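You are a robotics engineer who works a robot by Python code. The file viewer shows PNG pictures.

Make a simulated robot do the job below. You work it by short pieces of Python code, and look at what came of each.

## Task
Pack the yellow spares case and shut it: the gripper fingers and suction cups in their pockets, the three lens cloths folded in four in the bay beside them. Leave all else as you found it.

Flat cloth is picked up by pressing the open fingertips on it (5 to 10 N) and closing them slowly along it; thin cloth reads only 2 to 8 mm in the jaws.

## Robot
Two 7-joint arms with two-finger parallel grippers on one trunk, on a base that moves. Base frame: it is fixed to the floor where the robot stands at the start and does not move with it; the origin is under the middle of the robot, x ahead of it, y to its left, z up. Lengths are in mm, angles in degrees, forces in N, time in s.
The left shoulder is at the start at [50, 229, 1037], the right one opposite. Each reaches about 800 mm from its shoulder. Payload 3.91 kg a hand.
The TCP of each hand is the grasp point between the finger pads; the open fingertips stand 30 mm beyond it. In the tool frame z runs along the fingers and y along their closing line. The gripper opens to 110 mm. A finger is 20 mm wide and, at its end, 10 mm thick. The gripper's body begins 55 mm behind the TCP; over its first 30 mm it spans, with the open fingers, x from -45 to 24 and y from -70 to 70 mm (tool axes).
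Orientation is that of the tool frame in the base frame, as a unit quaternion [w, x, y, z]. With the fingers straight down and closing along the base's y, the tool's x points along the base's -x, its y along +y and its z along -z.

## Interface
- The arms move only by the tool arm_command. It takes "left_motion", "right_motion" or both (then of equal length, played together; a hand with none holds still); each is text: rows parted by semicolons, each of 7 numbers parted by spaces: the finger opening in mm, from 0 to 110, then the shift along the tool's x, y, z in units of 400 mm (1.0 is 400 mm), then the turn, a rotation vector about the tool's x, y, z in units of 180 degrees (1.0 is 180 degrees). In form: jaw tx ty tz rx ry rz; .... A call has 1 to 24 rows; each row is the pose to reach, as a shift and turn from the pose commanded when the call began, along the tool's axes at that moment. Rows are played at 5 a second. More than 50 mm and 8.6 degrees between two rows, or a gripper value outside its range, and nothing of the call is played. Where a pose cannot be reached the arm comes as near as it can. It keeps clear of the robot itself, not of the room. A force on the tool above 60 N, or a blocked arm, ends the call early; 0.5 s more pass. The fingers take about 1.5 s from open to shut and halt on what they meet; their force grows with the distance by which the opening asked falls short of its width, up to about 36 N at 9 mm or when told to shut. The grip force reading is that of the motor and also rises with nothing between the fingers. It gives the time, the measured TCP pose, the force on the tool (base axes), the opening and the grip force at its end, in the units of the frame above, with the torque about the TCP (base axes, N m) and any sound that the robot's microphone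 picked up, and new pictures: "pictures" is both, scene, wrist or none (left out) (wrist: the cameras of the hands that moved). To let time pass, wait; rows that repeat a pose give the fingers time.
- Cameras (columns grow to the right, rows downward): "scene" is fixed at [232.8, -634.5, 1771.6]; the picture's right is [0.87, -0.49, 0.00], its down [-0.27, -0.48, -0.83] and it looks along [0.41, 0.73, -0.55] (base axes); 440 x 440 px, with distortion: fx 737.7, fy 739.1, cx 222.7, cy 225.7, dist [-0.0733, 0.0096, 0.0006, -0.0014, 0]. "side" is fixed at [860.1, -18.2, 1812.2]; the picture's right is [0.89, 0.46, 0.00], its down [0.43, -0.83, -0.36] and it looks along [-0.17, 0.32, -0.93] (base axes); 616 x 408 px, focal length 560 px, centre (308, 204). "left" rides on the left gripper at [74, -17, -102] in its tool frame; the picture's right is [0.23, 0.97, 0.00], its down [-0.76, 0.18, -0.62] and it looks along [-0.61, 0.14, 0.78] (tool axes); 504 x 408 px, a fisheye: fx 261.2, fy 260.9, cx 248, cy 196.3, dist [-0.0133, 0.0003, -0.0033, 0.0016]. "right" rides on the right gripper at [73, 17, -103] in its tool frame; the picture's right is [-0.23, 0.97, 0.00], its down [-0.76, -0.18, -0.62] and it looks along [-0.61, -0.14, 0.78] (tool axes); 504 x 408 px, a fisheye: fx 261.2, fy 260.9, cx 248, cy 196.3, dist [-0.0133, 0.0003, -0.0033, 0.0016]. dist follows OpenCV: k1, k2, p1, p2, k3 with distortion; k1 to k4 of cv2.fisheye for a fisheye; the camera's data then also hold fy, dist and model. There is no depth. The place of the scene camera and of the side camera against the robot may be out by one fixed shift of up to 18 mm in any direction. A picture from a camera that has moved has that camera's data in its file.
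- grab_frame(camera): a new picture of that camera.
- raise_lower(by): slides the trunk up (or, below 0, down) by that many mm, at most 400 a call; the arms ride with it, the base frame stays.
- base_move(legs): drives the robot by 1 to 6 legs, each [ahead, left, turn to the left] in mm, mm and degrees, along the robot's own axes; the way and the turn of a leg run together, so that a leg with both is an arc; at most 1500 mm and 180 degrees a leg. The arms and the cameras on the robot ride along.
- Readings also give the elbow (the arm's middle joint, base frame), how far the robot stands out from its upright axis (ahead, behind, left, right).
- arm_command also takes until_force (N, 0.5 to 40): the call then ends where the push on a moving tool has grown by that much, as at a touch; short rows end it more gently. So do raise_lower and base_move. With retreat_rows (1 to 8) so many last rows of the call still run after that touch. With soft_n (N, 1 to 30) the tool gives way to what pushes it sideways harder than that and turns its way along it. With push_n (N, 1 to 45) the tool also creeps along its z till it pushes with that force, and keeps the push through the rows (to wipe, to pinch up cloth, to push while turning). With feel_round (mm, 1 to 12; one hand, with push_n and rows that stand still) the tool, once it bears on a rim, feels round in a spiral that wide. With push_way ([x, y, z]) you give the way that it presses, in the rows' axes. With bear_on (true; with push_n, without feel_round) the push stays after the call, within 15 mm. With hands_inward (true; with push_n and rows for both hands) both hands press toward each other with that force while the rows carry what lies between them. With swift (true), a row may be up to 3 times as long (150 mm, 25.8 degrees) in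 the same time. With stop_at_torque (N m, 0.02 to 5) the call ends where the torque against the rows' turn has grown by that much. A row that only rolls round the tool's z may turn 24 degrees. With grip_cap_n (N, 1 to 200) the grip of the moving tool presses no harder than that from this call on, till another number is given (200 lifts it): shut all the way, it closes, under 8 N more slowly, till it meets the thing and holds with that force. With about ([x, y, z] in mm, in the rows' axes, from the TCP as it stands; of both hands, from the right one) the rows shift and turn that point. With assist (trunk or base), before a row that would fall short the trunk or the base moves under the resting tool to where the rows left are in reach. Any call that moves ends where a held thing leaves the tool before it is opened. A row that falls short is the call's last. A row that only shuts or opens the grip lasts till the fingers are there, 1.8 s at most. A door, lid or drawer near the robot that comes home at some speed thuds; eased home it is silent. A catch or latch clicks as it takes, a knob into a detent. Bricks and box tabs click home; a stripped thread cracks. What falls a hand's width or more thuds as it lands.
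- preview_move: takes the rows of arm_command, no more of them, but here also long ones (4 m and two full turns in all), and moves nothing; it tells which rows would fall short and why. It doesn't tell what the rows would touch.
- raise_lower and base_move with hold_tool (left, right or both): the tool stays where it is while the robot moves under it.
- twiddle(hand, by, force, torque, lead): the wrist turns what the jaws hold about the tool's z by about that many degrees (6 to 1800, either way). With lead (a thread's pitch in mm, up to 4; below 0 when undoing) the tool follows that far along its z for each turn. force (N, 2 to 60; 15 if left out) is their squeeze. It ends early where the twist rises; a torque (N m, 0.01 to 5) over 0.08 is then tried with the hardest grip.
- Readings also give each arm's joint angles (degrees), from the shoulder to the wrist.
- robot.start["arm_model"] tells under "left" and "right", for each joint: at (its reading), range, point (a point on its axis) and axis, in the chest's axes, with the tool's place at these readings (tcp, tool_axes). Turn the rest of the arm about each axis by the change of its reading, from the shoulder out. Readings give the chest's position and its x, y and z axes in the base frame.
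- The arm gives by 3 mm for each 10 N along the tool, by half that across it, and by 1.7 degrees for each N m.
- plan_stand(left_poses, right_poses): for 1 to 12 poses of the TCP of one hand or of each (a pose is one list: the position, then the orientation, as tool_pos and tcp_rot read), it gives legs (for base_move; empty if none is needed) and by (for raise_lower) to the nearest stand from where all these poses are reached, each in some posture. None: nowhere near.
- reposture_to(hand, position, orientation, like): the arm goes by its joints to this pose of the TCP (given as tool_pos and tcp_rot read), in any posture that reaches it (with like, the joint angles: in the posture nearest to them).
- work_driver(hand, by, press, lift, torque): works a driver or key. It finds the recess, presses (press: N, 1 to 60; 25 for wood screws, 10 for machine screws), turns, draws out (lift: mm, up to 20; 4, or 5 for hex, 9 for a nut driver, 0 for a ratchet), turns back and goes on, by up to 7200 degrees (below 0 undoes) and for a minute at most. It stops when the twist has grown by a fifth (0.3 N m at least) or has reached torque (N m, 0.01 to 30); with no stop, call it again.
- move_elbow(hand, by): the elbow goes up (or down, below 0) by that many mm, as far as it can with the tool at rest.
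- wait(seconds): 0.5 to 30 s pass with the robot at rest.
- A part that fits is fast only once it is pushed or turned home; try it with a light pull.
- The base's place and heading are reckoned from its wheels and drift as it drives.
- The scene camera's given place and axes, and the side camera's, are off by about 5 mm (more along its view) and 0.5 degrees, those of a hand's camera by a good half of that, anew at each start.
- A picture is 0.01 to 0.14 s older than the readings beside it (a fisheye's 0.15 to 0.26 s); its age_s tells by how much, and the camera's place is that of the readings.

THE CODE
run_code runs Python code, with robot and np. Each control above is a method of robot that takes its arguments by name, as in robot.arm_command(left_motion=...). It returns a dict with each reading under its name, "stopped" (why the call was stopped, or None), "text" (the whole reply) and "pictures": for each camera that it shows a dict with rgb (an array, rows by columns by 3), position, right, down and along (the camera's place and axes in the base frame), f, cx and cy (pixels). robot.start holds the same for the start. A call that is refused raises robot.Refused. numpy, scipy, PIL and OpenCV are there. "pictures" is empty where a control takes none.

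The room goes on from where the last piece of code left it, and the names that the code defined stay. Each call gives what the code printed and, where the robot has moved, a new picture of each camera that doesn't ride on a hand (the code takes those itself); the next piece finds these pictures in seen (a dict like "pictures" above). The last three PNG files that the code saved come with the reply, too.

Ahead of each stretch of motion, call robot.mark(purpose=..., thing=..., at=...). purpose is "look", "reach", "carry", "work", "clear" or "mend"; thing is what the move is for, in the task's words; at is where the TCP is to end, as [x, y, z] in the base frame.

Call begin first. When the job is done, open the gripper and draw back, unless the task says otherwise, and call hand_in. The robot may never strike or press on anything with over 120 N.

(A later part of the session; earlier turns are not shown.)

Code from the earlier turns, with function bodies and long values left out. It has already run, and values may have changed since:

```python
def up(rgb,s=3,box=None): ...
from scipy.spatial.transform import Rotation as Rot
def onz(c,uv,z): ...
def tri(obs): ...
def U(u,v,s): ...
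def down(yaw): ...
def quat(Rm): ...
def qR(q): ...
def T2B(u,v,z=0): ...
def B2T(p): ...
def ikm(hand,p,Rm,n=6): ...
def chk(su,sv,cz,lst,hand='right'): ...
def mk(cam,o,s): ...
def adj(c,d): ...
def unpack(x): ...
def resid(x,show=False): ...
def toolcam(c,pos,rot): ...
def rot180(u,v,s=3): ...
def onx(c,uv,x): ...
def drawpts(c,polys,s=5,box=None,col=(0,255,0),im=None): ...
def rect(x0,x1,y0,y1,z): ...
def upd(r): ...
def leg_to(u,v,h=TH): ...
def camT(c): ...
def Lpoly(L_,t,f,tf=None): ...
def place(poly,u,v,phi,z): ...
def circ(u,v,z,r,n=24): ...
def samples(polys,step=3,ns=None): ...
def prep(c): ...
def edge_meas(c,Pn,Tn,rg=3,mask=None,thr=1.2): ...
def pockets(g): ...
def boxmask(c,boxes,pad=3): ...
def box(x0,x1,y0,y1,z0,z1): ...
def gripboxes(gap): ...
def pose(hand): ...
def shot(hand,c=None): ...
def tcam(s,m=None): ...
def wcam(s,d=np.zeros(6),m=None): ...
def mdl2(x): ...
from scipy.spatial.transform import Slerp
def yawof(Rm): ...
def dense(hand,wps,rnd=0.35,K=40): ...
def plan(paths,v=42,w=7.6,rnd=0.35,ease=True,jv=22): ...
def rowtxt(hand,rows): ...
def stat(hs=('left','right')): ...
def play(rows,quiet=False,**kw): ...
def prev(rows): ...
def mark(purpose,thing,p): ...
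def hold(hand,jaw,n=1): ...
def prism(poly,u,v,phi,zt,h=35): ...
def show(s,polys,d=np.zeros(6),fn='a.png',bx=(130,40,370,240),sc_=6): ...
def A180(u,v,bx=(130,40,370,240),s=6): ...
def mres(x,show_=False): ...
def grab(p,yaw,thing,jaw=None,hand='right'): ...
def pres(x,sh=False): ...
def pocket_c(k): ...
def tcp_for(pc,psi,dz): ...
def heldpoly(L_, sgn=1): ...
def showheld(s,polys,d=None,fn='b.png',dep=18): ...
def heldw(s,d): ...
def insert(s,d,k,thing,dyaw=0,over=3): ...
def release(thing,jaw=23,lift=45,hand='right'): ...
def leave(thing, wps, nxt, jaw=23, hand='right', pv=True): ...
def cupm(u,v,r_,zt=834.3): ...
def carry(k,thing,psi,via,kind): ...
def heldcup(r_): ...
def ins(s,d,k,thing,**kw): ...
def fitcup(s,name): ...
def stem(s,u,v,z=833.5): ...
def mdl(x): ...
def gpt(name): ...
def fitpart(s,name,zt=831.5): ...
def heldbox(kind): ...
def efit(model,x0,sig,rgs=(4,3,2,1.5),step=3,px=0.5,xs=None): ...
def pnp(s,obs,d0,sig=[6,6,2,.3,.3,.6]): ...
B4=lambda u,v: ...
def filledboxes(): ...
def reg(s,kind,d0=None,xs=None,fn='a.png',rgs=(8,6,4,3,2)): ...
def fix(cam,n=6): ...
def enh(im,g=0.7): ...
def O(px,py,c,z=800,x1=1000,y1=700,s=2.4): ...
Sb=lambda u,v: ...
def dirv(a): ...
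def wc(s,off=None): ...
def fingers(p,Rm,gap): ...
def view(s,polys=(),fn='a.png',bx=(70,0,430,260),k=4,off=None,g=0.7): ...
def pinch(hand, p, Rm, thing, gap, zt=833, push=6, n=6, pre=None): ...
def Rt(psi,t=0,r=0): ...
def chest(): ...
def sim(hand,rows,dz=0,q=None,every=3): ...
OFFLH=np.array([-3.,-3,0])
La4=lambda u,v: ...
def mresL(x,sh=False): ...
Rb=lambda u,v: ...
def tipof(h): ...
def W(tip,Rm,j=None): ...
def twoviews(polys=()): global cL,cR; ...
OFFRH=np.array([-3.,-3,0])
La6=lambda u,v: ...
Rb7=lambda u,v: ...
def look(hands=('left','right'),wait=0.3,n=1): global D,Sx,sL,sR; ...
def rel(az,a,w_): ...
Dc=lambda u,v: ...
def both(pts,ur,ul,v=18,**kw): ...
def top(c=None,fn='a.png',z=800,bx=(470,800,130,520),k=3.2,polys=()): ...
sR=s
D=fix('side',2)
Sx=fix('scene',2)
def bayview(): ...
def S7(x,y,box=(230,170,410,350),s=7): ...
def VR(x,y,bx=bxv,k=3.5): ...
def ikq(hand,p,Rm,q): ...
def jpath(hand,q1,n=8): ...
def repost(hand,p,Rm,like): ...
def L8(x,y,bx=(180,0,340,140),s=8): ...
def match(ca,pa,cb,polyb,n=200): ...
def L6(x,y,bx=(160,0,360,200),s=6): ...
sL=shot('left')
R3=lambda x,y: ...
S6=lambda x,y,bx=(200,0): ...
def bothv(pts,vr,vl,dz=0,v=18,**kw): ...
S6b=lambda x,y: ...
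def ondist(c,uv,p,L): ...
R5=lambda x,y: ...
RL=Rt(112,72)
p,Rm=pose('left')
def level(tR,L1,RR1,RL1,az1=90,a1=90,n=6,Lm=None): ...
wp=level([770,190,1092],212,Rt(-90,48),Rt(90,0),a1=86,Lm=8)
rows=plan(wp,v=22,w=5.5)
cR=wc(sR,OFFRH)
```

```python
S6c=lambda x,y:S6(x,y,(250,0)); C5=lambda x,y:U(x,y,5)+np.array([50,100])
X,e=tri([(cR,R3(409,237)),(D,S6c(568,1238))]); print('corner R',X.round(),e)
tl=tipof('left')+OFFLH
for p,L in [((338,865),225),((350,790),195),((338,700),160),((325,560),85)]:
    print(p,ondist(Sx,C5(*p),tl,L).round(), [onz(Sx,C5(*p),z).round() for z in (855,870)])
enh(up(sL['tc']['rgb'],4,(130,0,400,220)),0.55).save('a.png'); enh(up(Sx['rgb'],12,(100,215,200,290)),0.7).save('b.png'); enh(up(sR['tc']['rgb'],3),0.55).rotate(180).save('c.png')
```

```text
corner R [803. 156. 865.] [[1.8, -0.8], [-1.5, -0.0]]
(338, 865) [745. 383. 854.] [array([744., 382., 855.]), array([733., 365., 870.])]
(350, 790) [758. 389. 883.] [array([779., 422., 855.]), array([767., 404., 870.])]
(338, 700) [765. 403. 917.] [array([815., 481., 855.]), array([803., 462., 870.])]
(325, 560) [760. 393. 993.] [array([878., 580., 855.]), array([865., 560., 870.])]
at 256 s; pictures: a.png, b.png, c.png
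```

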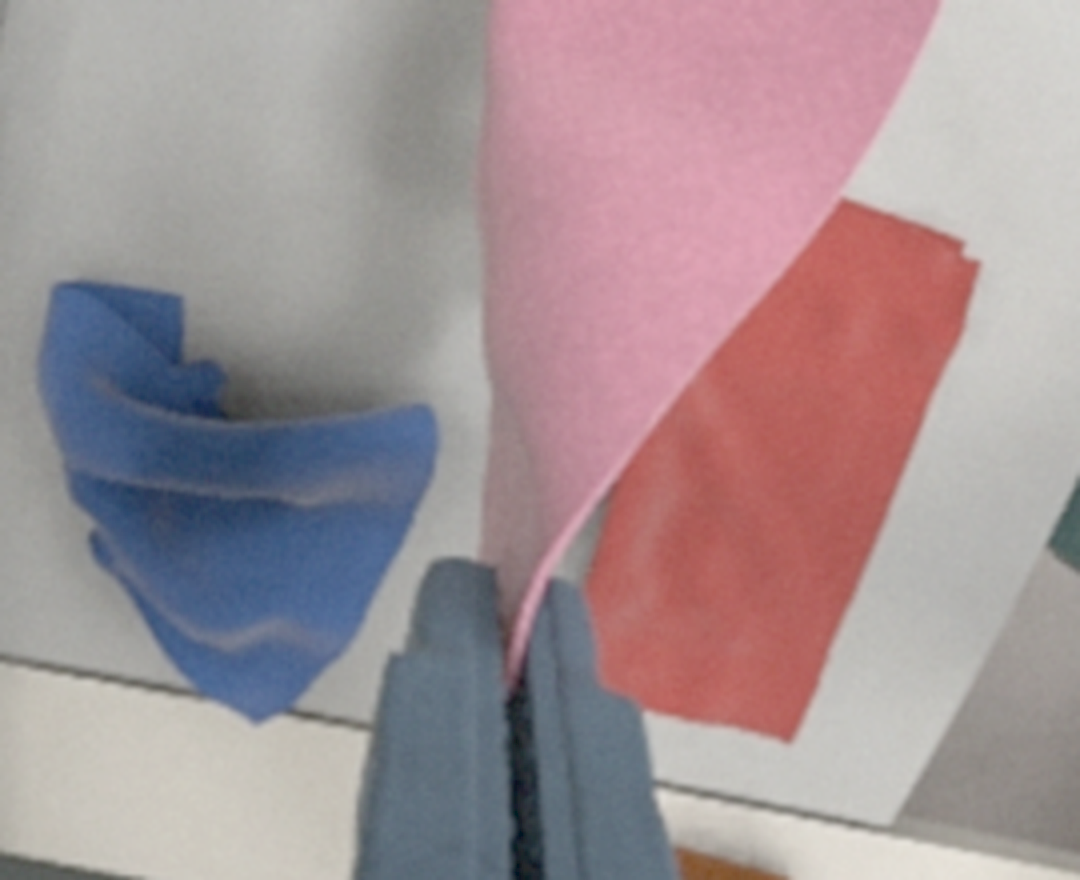

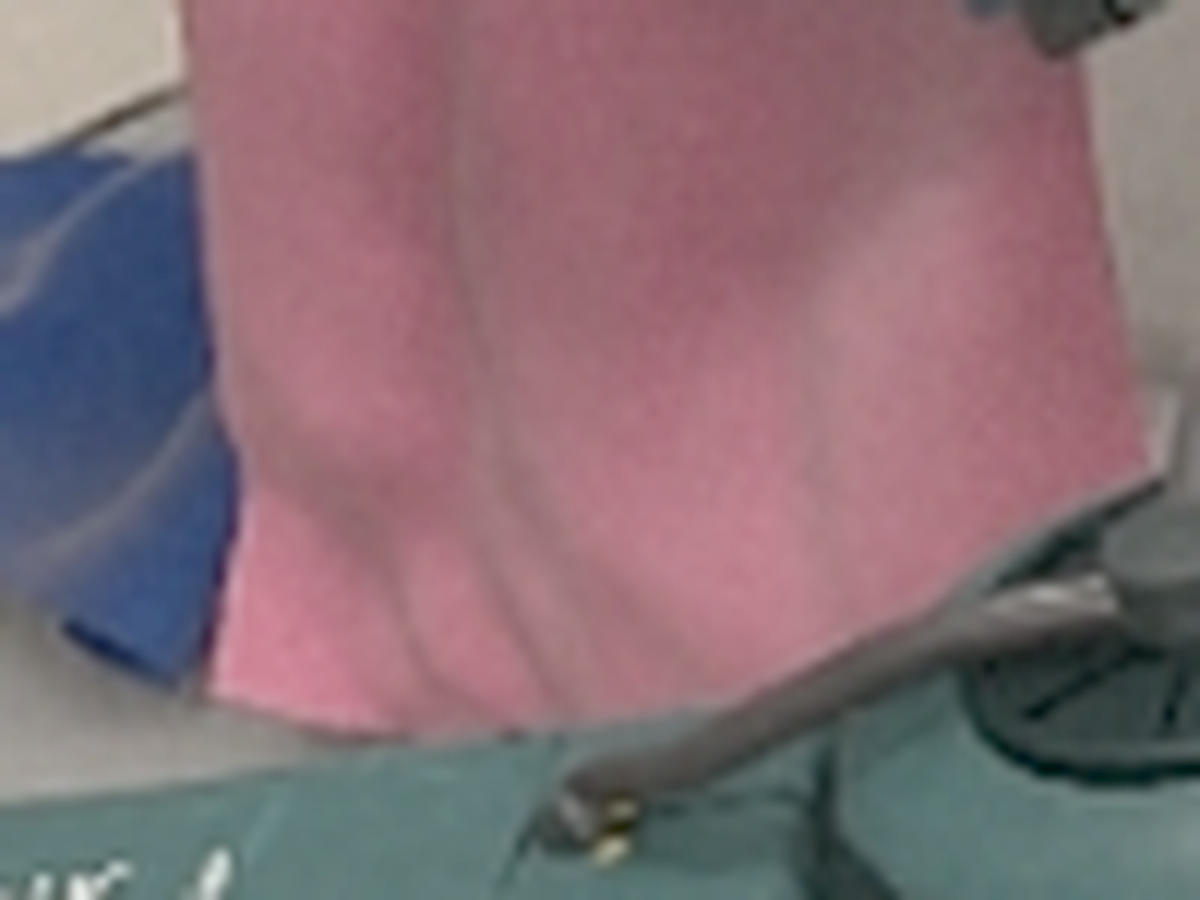

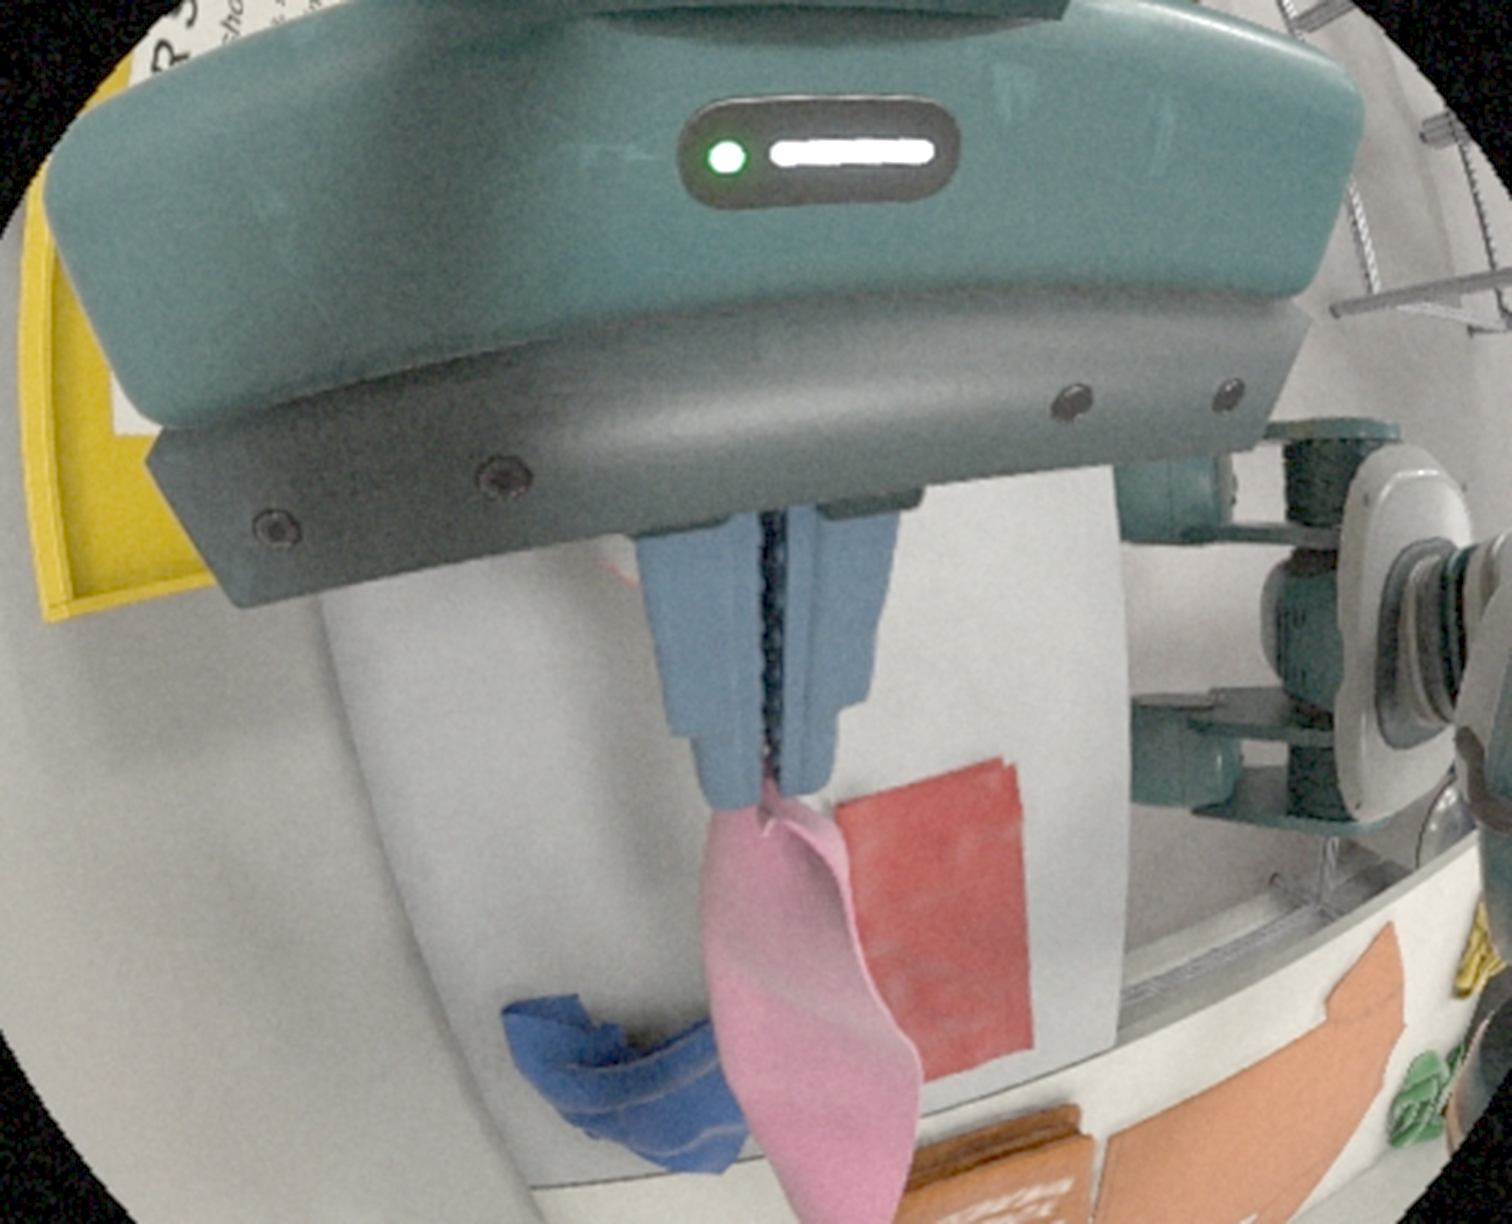

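```python
def boxpts(x,y,z,n=5): return np.array([[a,b,c_] for a in np.linspace(*x,n) for b in np.linspace(*y,2*n-1) for c_ in np.linspace(*z,3)])
def handpts(hand,gap=0):
    sy=17 if hand=='right' else -17; g=gap/2
    cyl=np.array([[48*np.cos(a),48*np.sin(a),z] for a in np.linspace(0,6.28,12) for z in (-130,-170,-210,-240)])
    return np.vstack([boxpts((-45,24),(-62,62),(-55,-85)),boxpts((-26,26),(-62,62),(-85,-120)),cyl,boxpts((58,98),(sy-20,sy+20),(-95,-135),3),boxpts((-10,10),(-g-15,g+15),(-55,30),2)])
def sdbox(P,lo,hi): 
    q=np.maximum(np.array(lo)-P,P-np.array(hi)); return np.linalg.norm(np.maximum(q,0),axis=1)+np.minimum(q.max(1),0)
def clear(hand,rows):
    out={}
    a=np.arctan2(47,202); e1=np.array([np.sin(a),0,np.cos(a)]); e2=np.array([np.cos(a),0,-np.sin(a)])
    for i,(p,Rm,j) in enumerate(rows):
        P=handpts(hand,j)@Rm.T+p+[-3,-3,0]; Q=P-[884,0,868]; Q=np.c_[Q@e2,Q[:,1],Q@e1]
        for k,d in dict(lid=sdbox(Q,[0,-266,0],[22,128,210]),left=sdbox(P,[678,121,797],[882,128,866]),front=sdbox(P,[678,-266,797],[684,128,866]),back=sdbox(P,[876,-266,797],[882,128,866]),parts=sdbox(P,[678,-266,797],[882,-65,867]),wall=980-P[:,0]).items():
            if k not in out or d.min()<out[k][0]: out[k]=(round(float(d.min())),i)
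    print(hand,'clearance',out)
def mk(rl): return [W(t,Rm,0) for t,Rm in rl]
zl=[1061,1043,1019,996,968,938,912,897,893]; ul=[752,734,776,812,843,864,875,879,880]
vr=[186,183,181,181,181,181,181,181,181]; psi=[-92,-95,-100,-106,-112,-118,-122,-124,-125]; tl_=[48,48,47,45,43,40,38,37,36]
du=[-2,-4,-8,-12,-16,-18,-20,-20,-20]
rows={'left':mk([([u,402,z],Rt(90,0)) for u,z in zip(ul,zl)]),'right':mk([([u+d,v,z+15],Rt(p_,t_)) for u,z,v,p_,t_,d in zip(ul,zl,vr,psi,tl_,du)])}
for h in rows:
    P=np.array([pose(h)[0]]+[r_[0] for r_ in rows[h]]); print(np.linalg.norm(np.diff(P,axis=0),axis=1).round()); clear(h,rows[h])
pr=prev(rows)
```

```text
[24. 25. 48. 43. 42. 37. 28. 16.  4.]
left clearance {'lid': (173, 7), 'left': (230, 8), 'front': (299, 8), 'back': (230, 8), 'parts': (396, 8), 'wall': (41, 8)}
[27. 28. 43. 37. 37. 34. 27. 15.  4.]
right clearance {'lid': (22, 8), 'left': (50, 8), 'front': (112, 8), 'back': (51, 8), 'parts': (160, 8), 'wall': (89, 8)}
preview 9 rows: every row is in reach
at 256 s; pictures: scene, side
```

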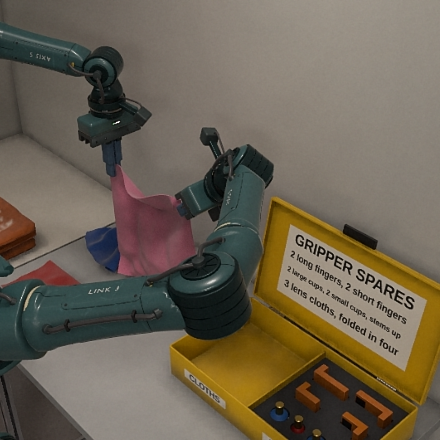

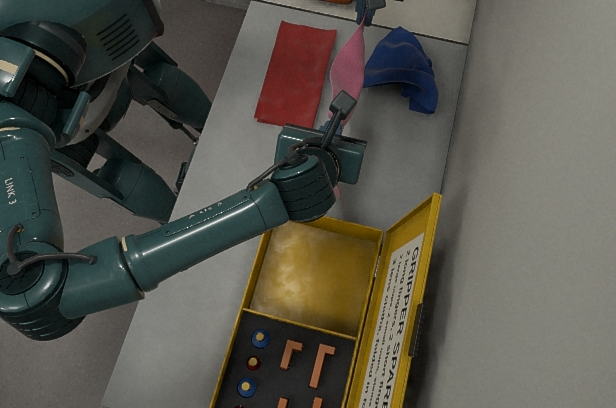

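```python
mark('work','pink lens cloth',rows['right'][-1][0])
r=play(rows); look(wait=0.5)
cL=wc(sL,OFFLH); cR=wc(sR,OFFRH)
top(cR,'a.png',bx=(650,950,110,470),k=3.2); top(cL,'b.png',bx=(650,950,110,470),k=3.2); enh(up(D['rgb'],6,(250,0,450,220)),0.6).save('c.png')
```

```text
>> ["left joints allow a turn about the tool's z of: [120.0, -230.0]", "right joints allow a turn about the tool's z of: [210.0, -160.0]"]
left [879.3 402.  922.8] yaw 89.7 tilt 0.1 F [-0.2 -0.4  0.1] gap 1.9 grip 35.8 q [101, 8, -126, 56, -60, 70, -52] elb [ 646.  566. 1207.]
right [849.6 166.6 931.9] yaw -124.6 tilt 36.0 F [0.  0.  0.5] gap 1.9 grip 32.0 q [106, 39, -128, 93, -66, 28, -17] elb [ 585. -106. 1217.]
at 258 s; pictures: scene, side, a.png, b.png, c.png
```

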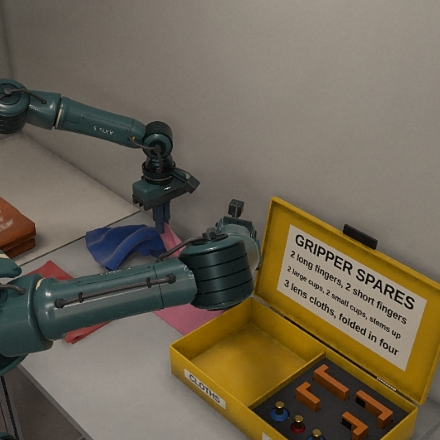

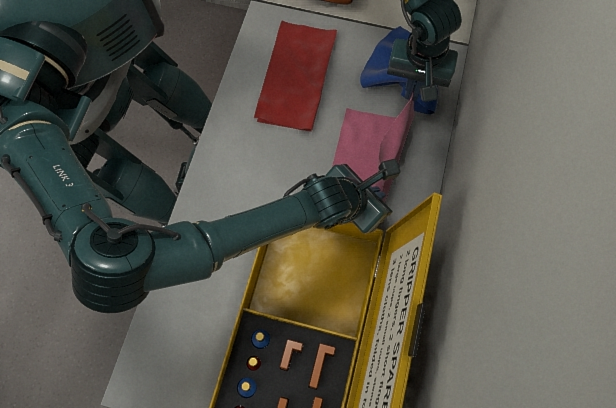

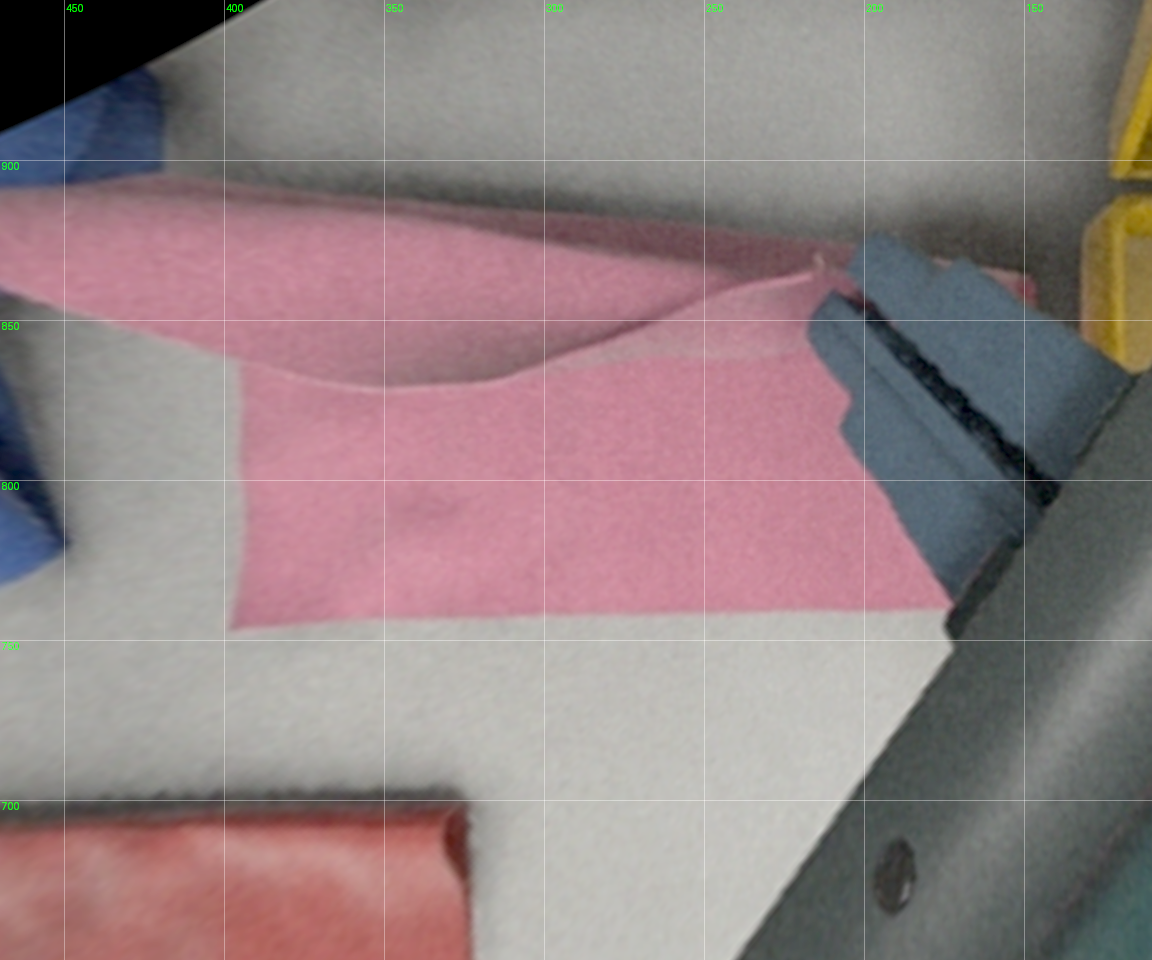

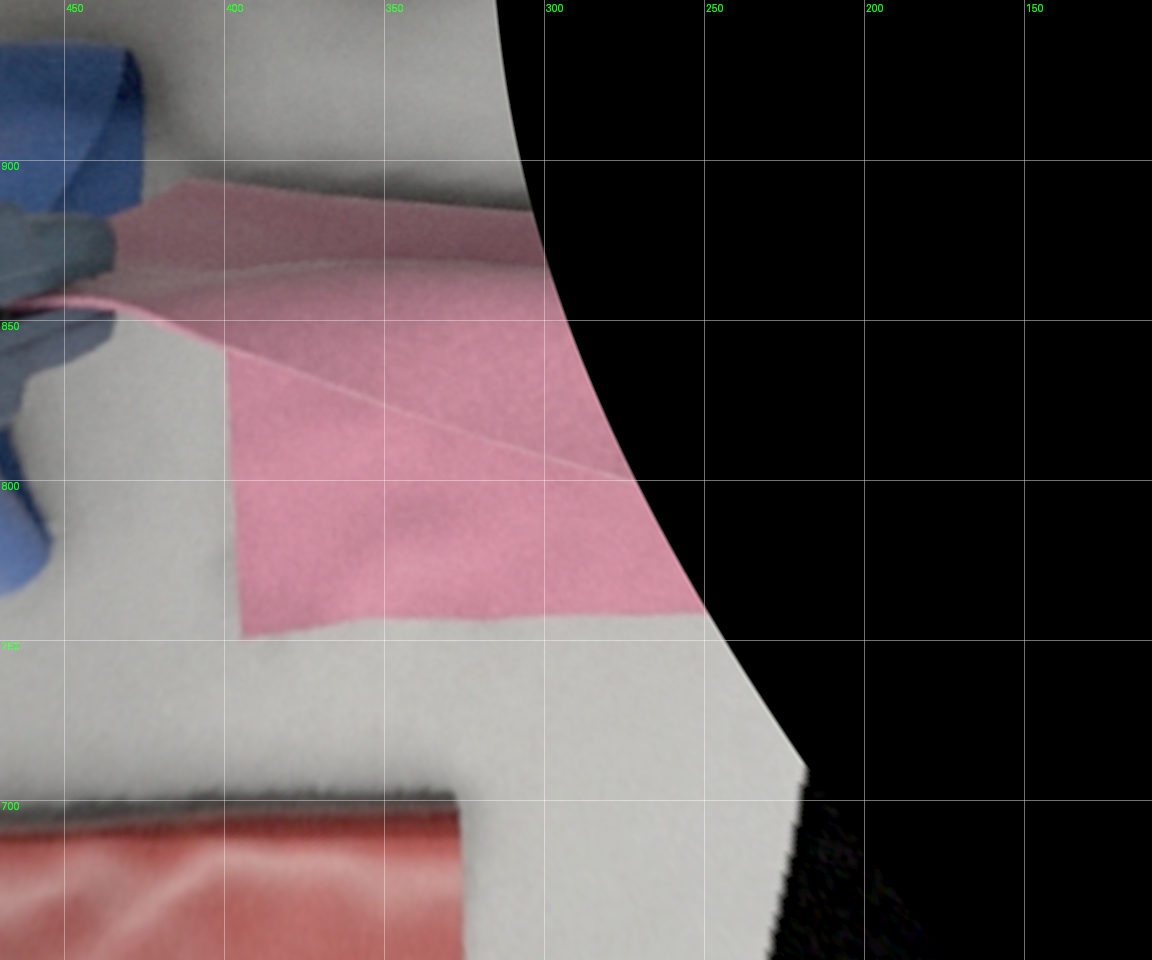

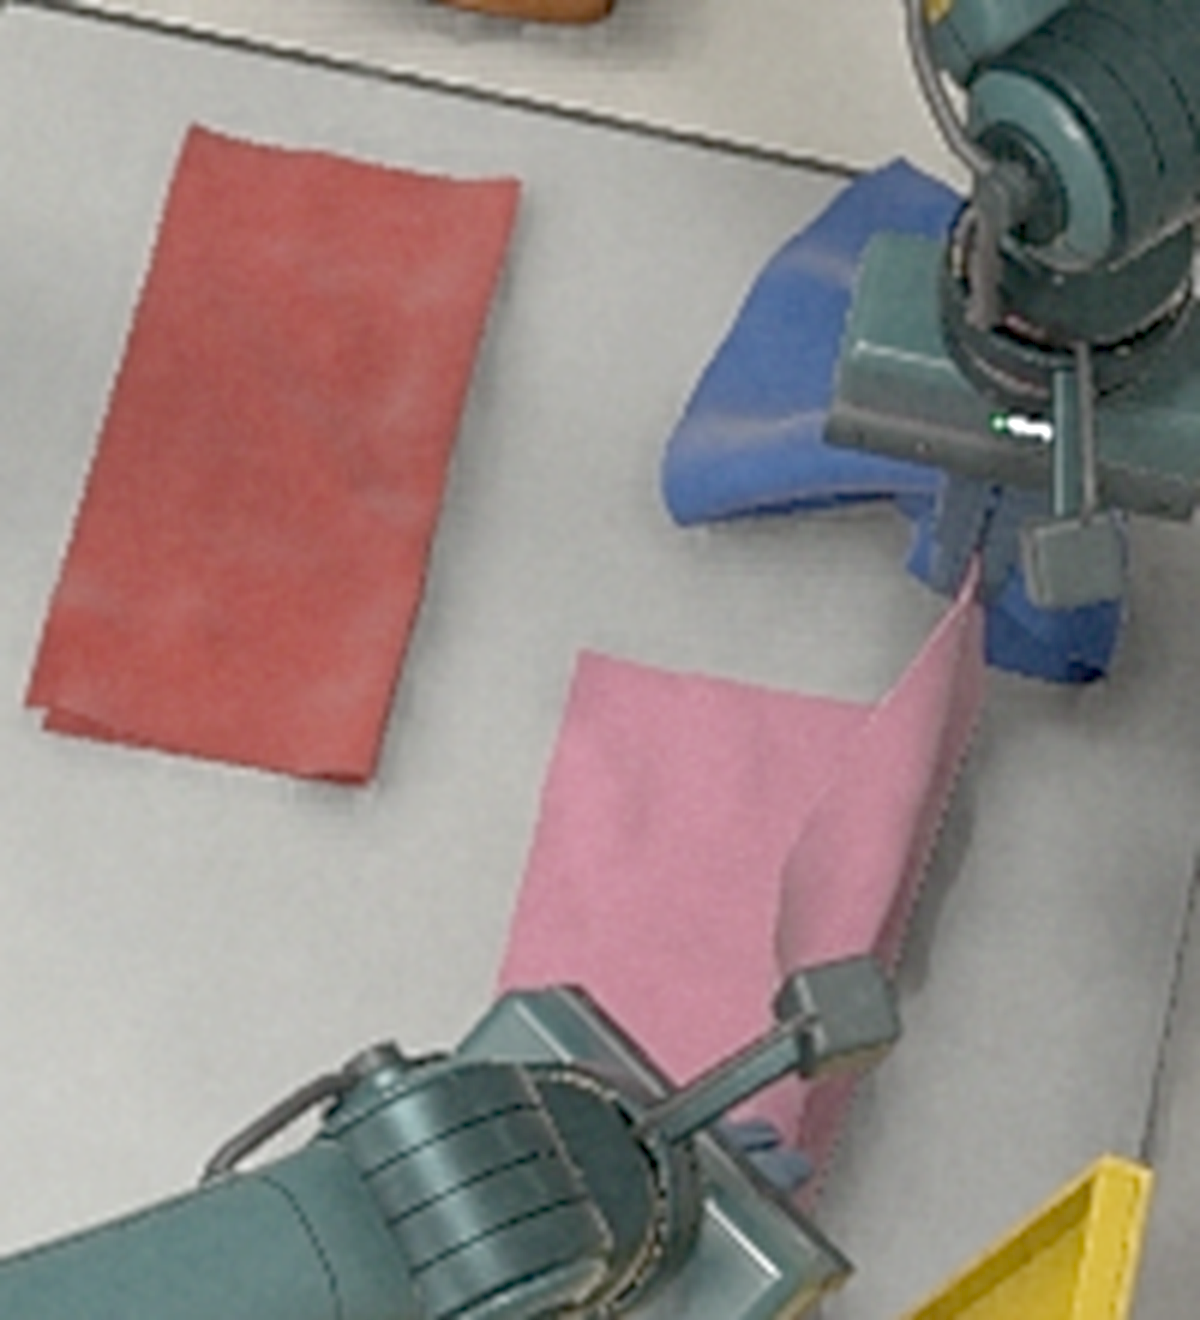

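```python
mark('mend','pink lens cloth',[745,168,1095])
rows=plan({'right':[W([815,184,975],Rt(-112,42)),W([765,188,1030],Rt(-98,46)),W([745,190,1072],Rt(-90,48))],
           'left':[W([825,405,968],Rt(90,0)),W([768,411,1028],Rt(90,0)),W([745,415,1072],Rt(90,0))]},v=24)
pr=prev(rows)
if 'every row' in pr['text']:
    r=play(rows); look(wait=1.5); cL=wc(sL,OFFLH); cR=wc(sR,OFFRH)
    view(sR,fn='b.png',off=OFFRH,bx=(60,0,440,300),k=3); enh(up(Sx['rgb'],5,(50,100,270,340)),0.55).save('c.png'); enh(up(D['rgb'],6,(250,0,450,220)),0.6).save('a.png')
```

```text
preview 11 rows: every row is in reach
  >> ["left joints allow a turn about the tool's z of: [140.0, -220.0]", "right joints allow a turn about the tool's z of: [250.0, -120.0]"]
right [ 745.4  167.5 1092.9] yaw -90.4 tilt 48.2 F [-0.4 -0.  -0.1] gap 1.9 grip 31.6 q [108, 57, -102, 103, -42, 59, -56] elb [ 519. -171. 1212.]
left [ 745.4  415.2 1102.5] yaw 90.0 tilt 0.2 F [-0.1 -0.3  0.1] gap 1.9 grip 36.1 q [130, 25, -120, 94, -54, 79, -34] elb [ 567.  651. 1338.]
at 263 s; pictures: scene, side, b.png, c.png, a.png
```

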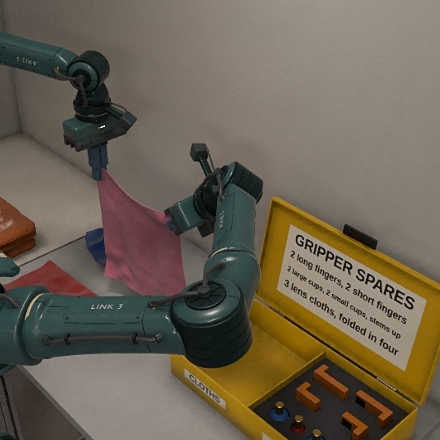

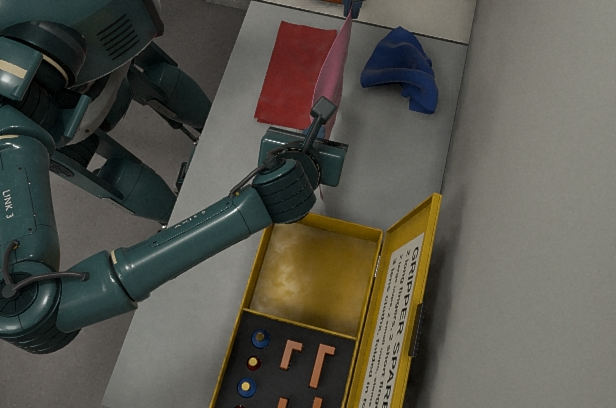

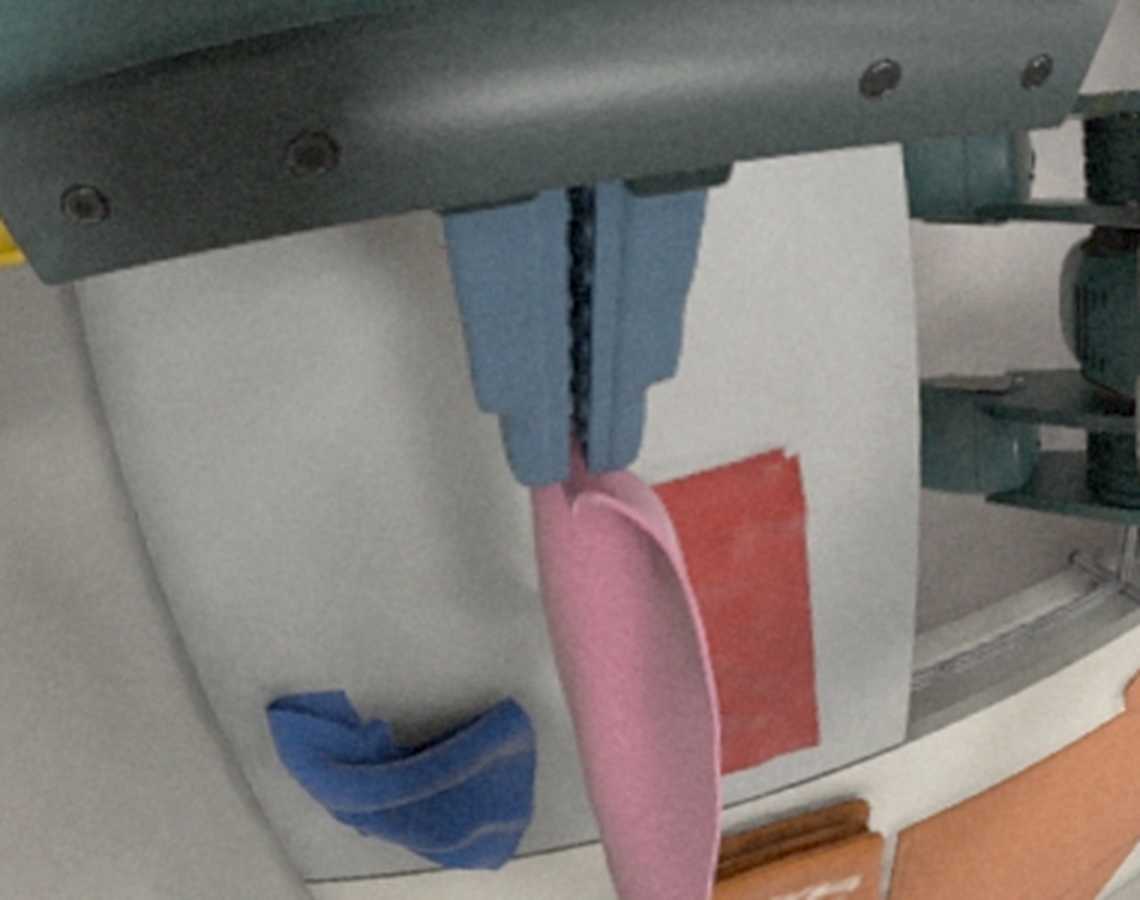

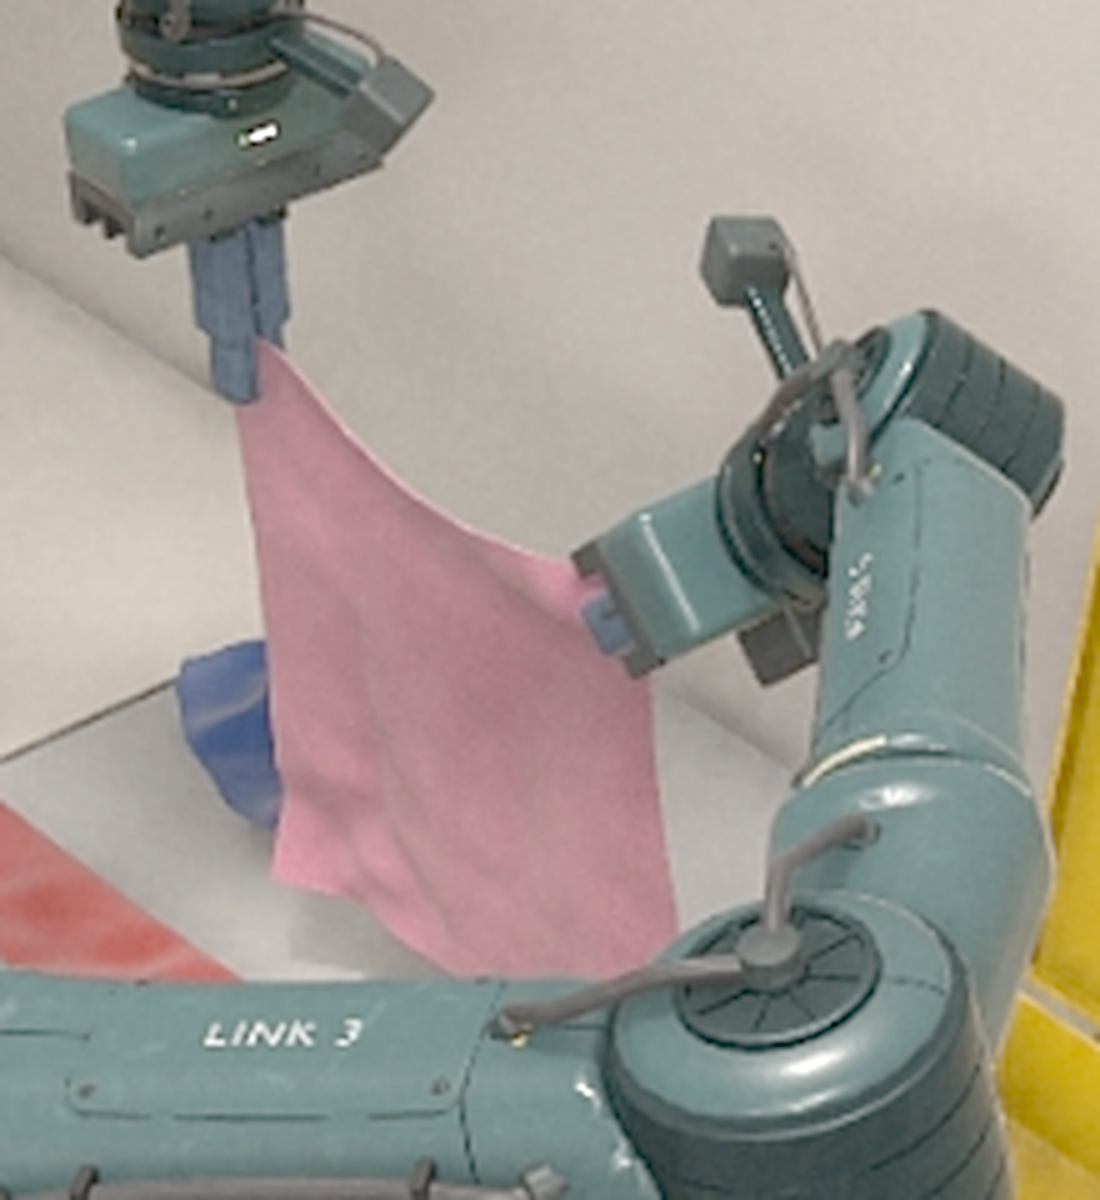

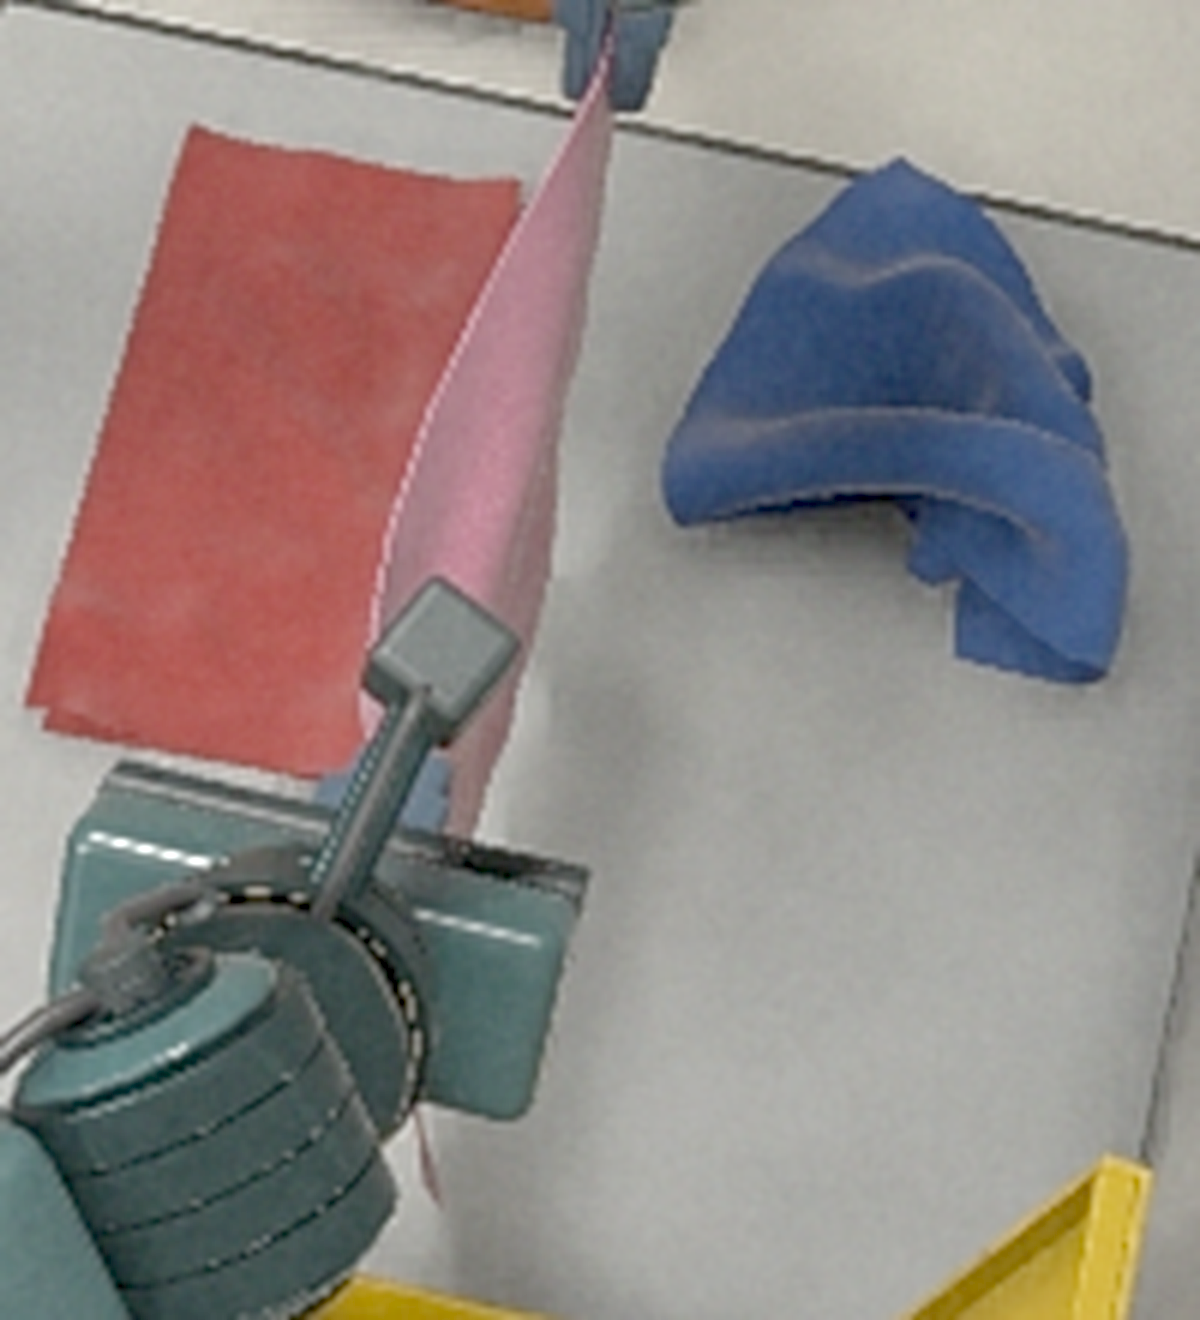

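```python
print(tri([(cR,R3(441,243)),(D,S6c(441,1210))]), ondist(Sx,C5(273,877),tipof('left')+OFFLH,224).round())
zl=[1058,1043,1019,996,968,938,912,897,893]; ul=np.array([752,734,776,812,843,864,875,879,880])-24
psi=[-92,-95,-99,-103,-107,-110,-112,-113,-113]; tl_=[48,48,47,45,43,41,40,39,39]
rows={'left':mk([([u,416,z],Rt(90,0)) for u,z in zip(ul,zl)]),'right':mk([([u,191,z+2],Rt(p_,t_)) for u,z,p_,t_ in zip(ul,zl,psi,tl_)])}
for h in rows: clear(h,rows[h])
pr=prev(rows)
if 'every row' in pr['text']:
    mark('work','pink lens cloth',rows['right'][-1][0])
    r=play(rows); look(wait=0.5)
    cL=wc(sL,OFFLH); cR=wc(sR,OFFRH)
    top(cR,'a.png',bx=(650,950,110,470),k=3.2); top(cL,'b.png',bx=(650,950,110,470),k=3.2); enh(up(D['rgb'],6,(250,0,450,220)),0.6).save('c.png')
```

```text
(array([761.87058957, 162.15538428, 846.48125334]), [[1.7, -0.8], [-1.4, -0.0]]) [723. 400. 850.]
left clearance {'lid': (189, 7), 'left': (241, 8), 'front': (293, 8), 'back': (241, 8), 'parts': (409, 8), 'wall': (65, 8)}
right clearance {'lid': (13, 8), 'left': (52, 8), 'front': (102, 8), 'back': (54, 8), 'parts': (158, 8), 'wall': (84, 8)}
preview 9 rows: every row is in reach
  >> ["left joints allow a turn about the tool's z of: [130.0, -220.0]", "right joints allow a turn about the tool's z of: [240.0, -140.0]"]
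left [855.8 415.6 922.4] yaw 90.2 tilt 0.2 F [-0.2 -0.5  0.2] gap 1.9 grip 35.8 q [104, 14, -126, 67, -63, 67, -47] elb [ 640.  594. 1220.]
right [849.1 173.2 918. ] yaw -112.7 tilt 39.2 F [-0.2  0.   0.6] gap 1.9 grip 31.5 q [97, 42, -117, 87, -57, 34, -42] elb [ 585. -114. 1177.]
at 265 s; pictures: scene, side, a.png, b.png, c.png
```

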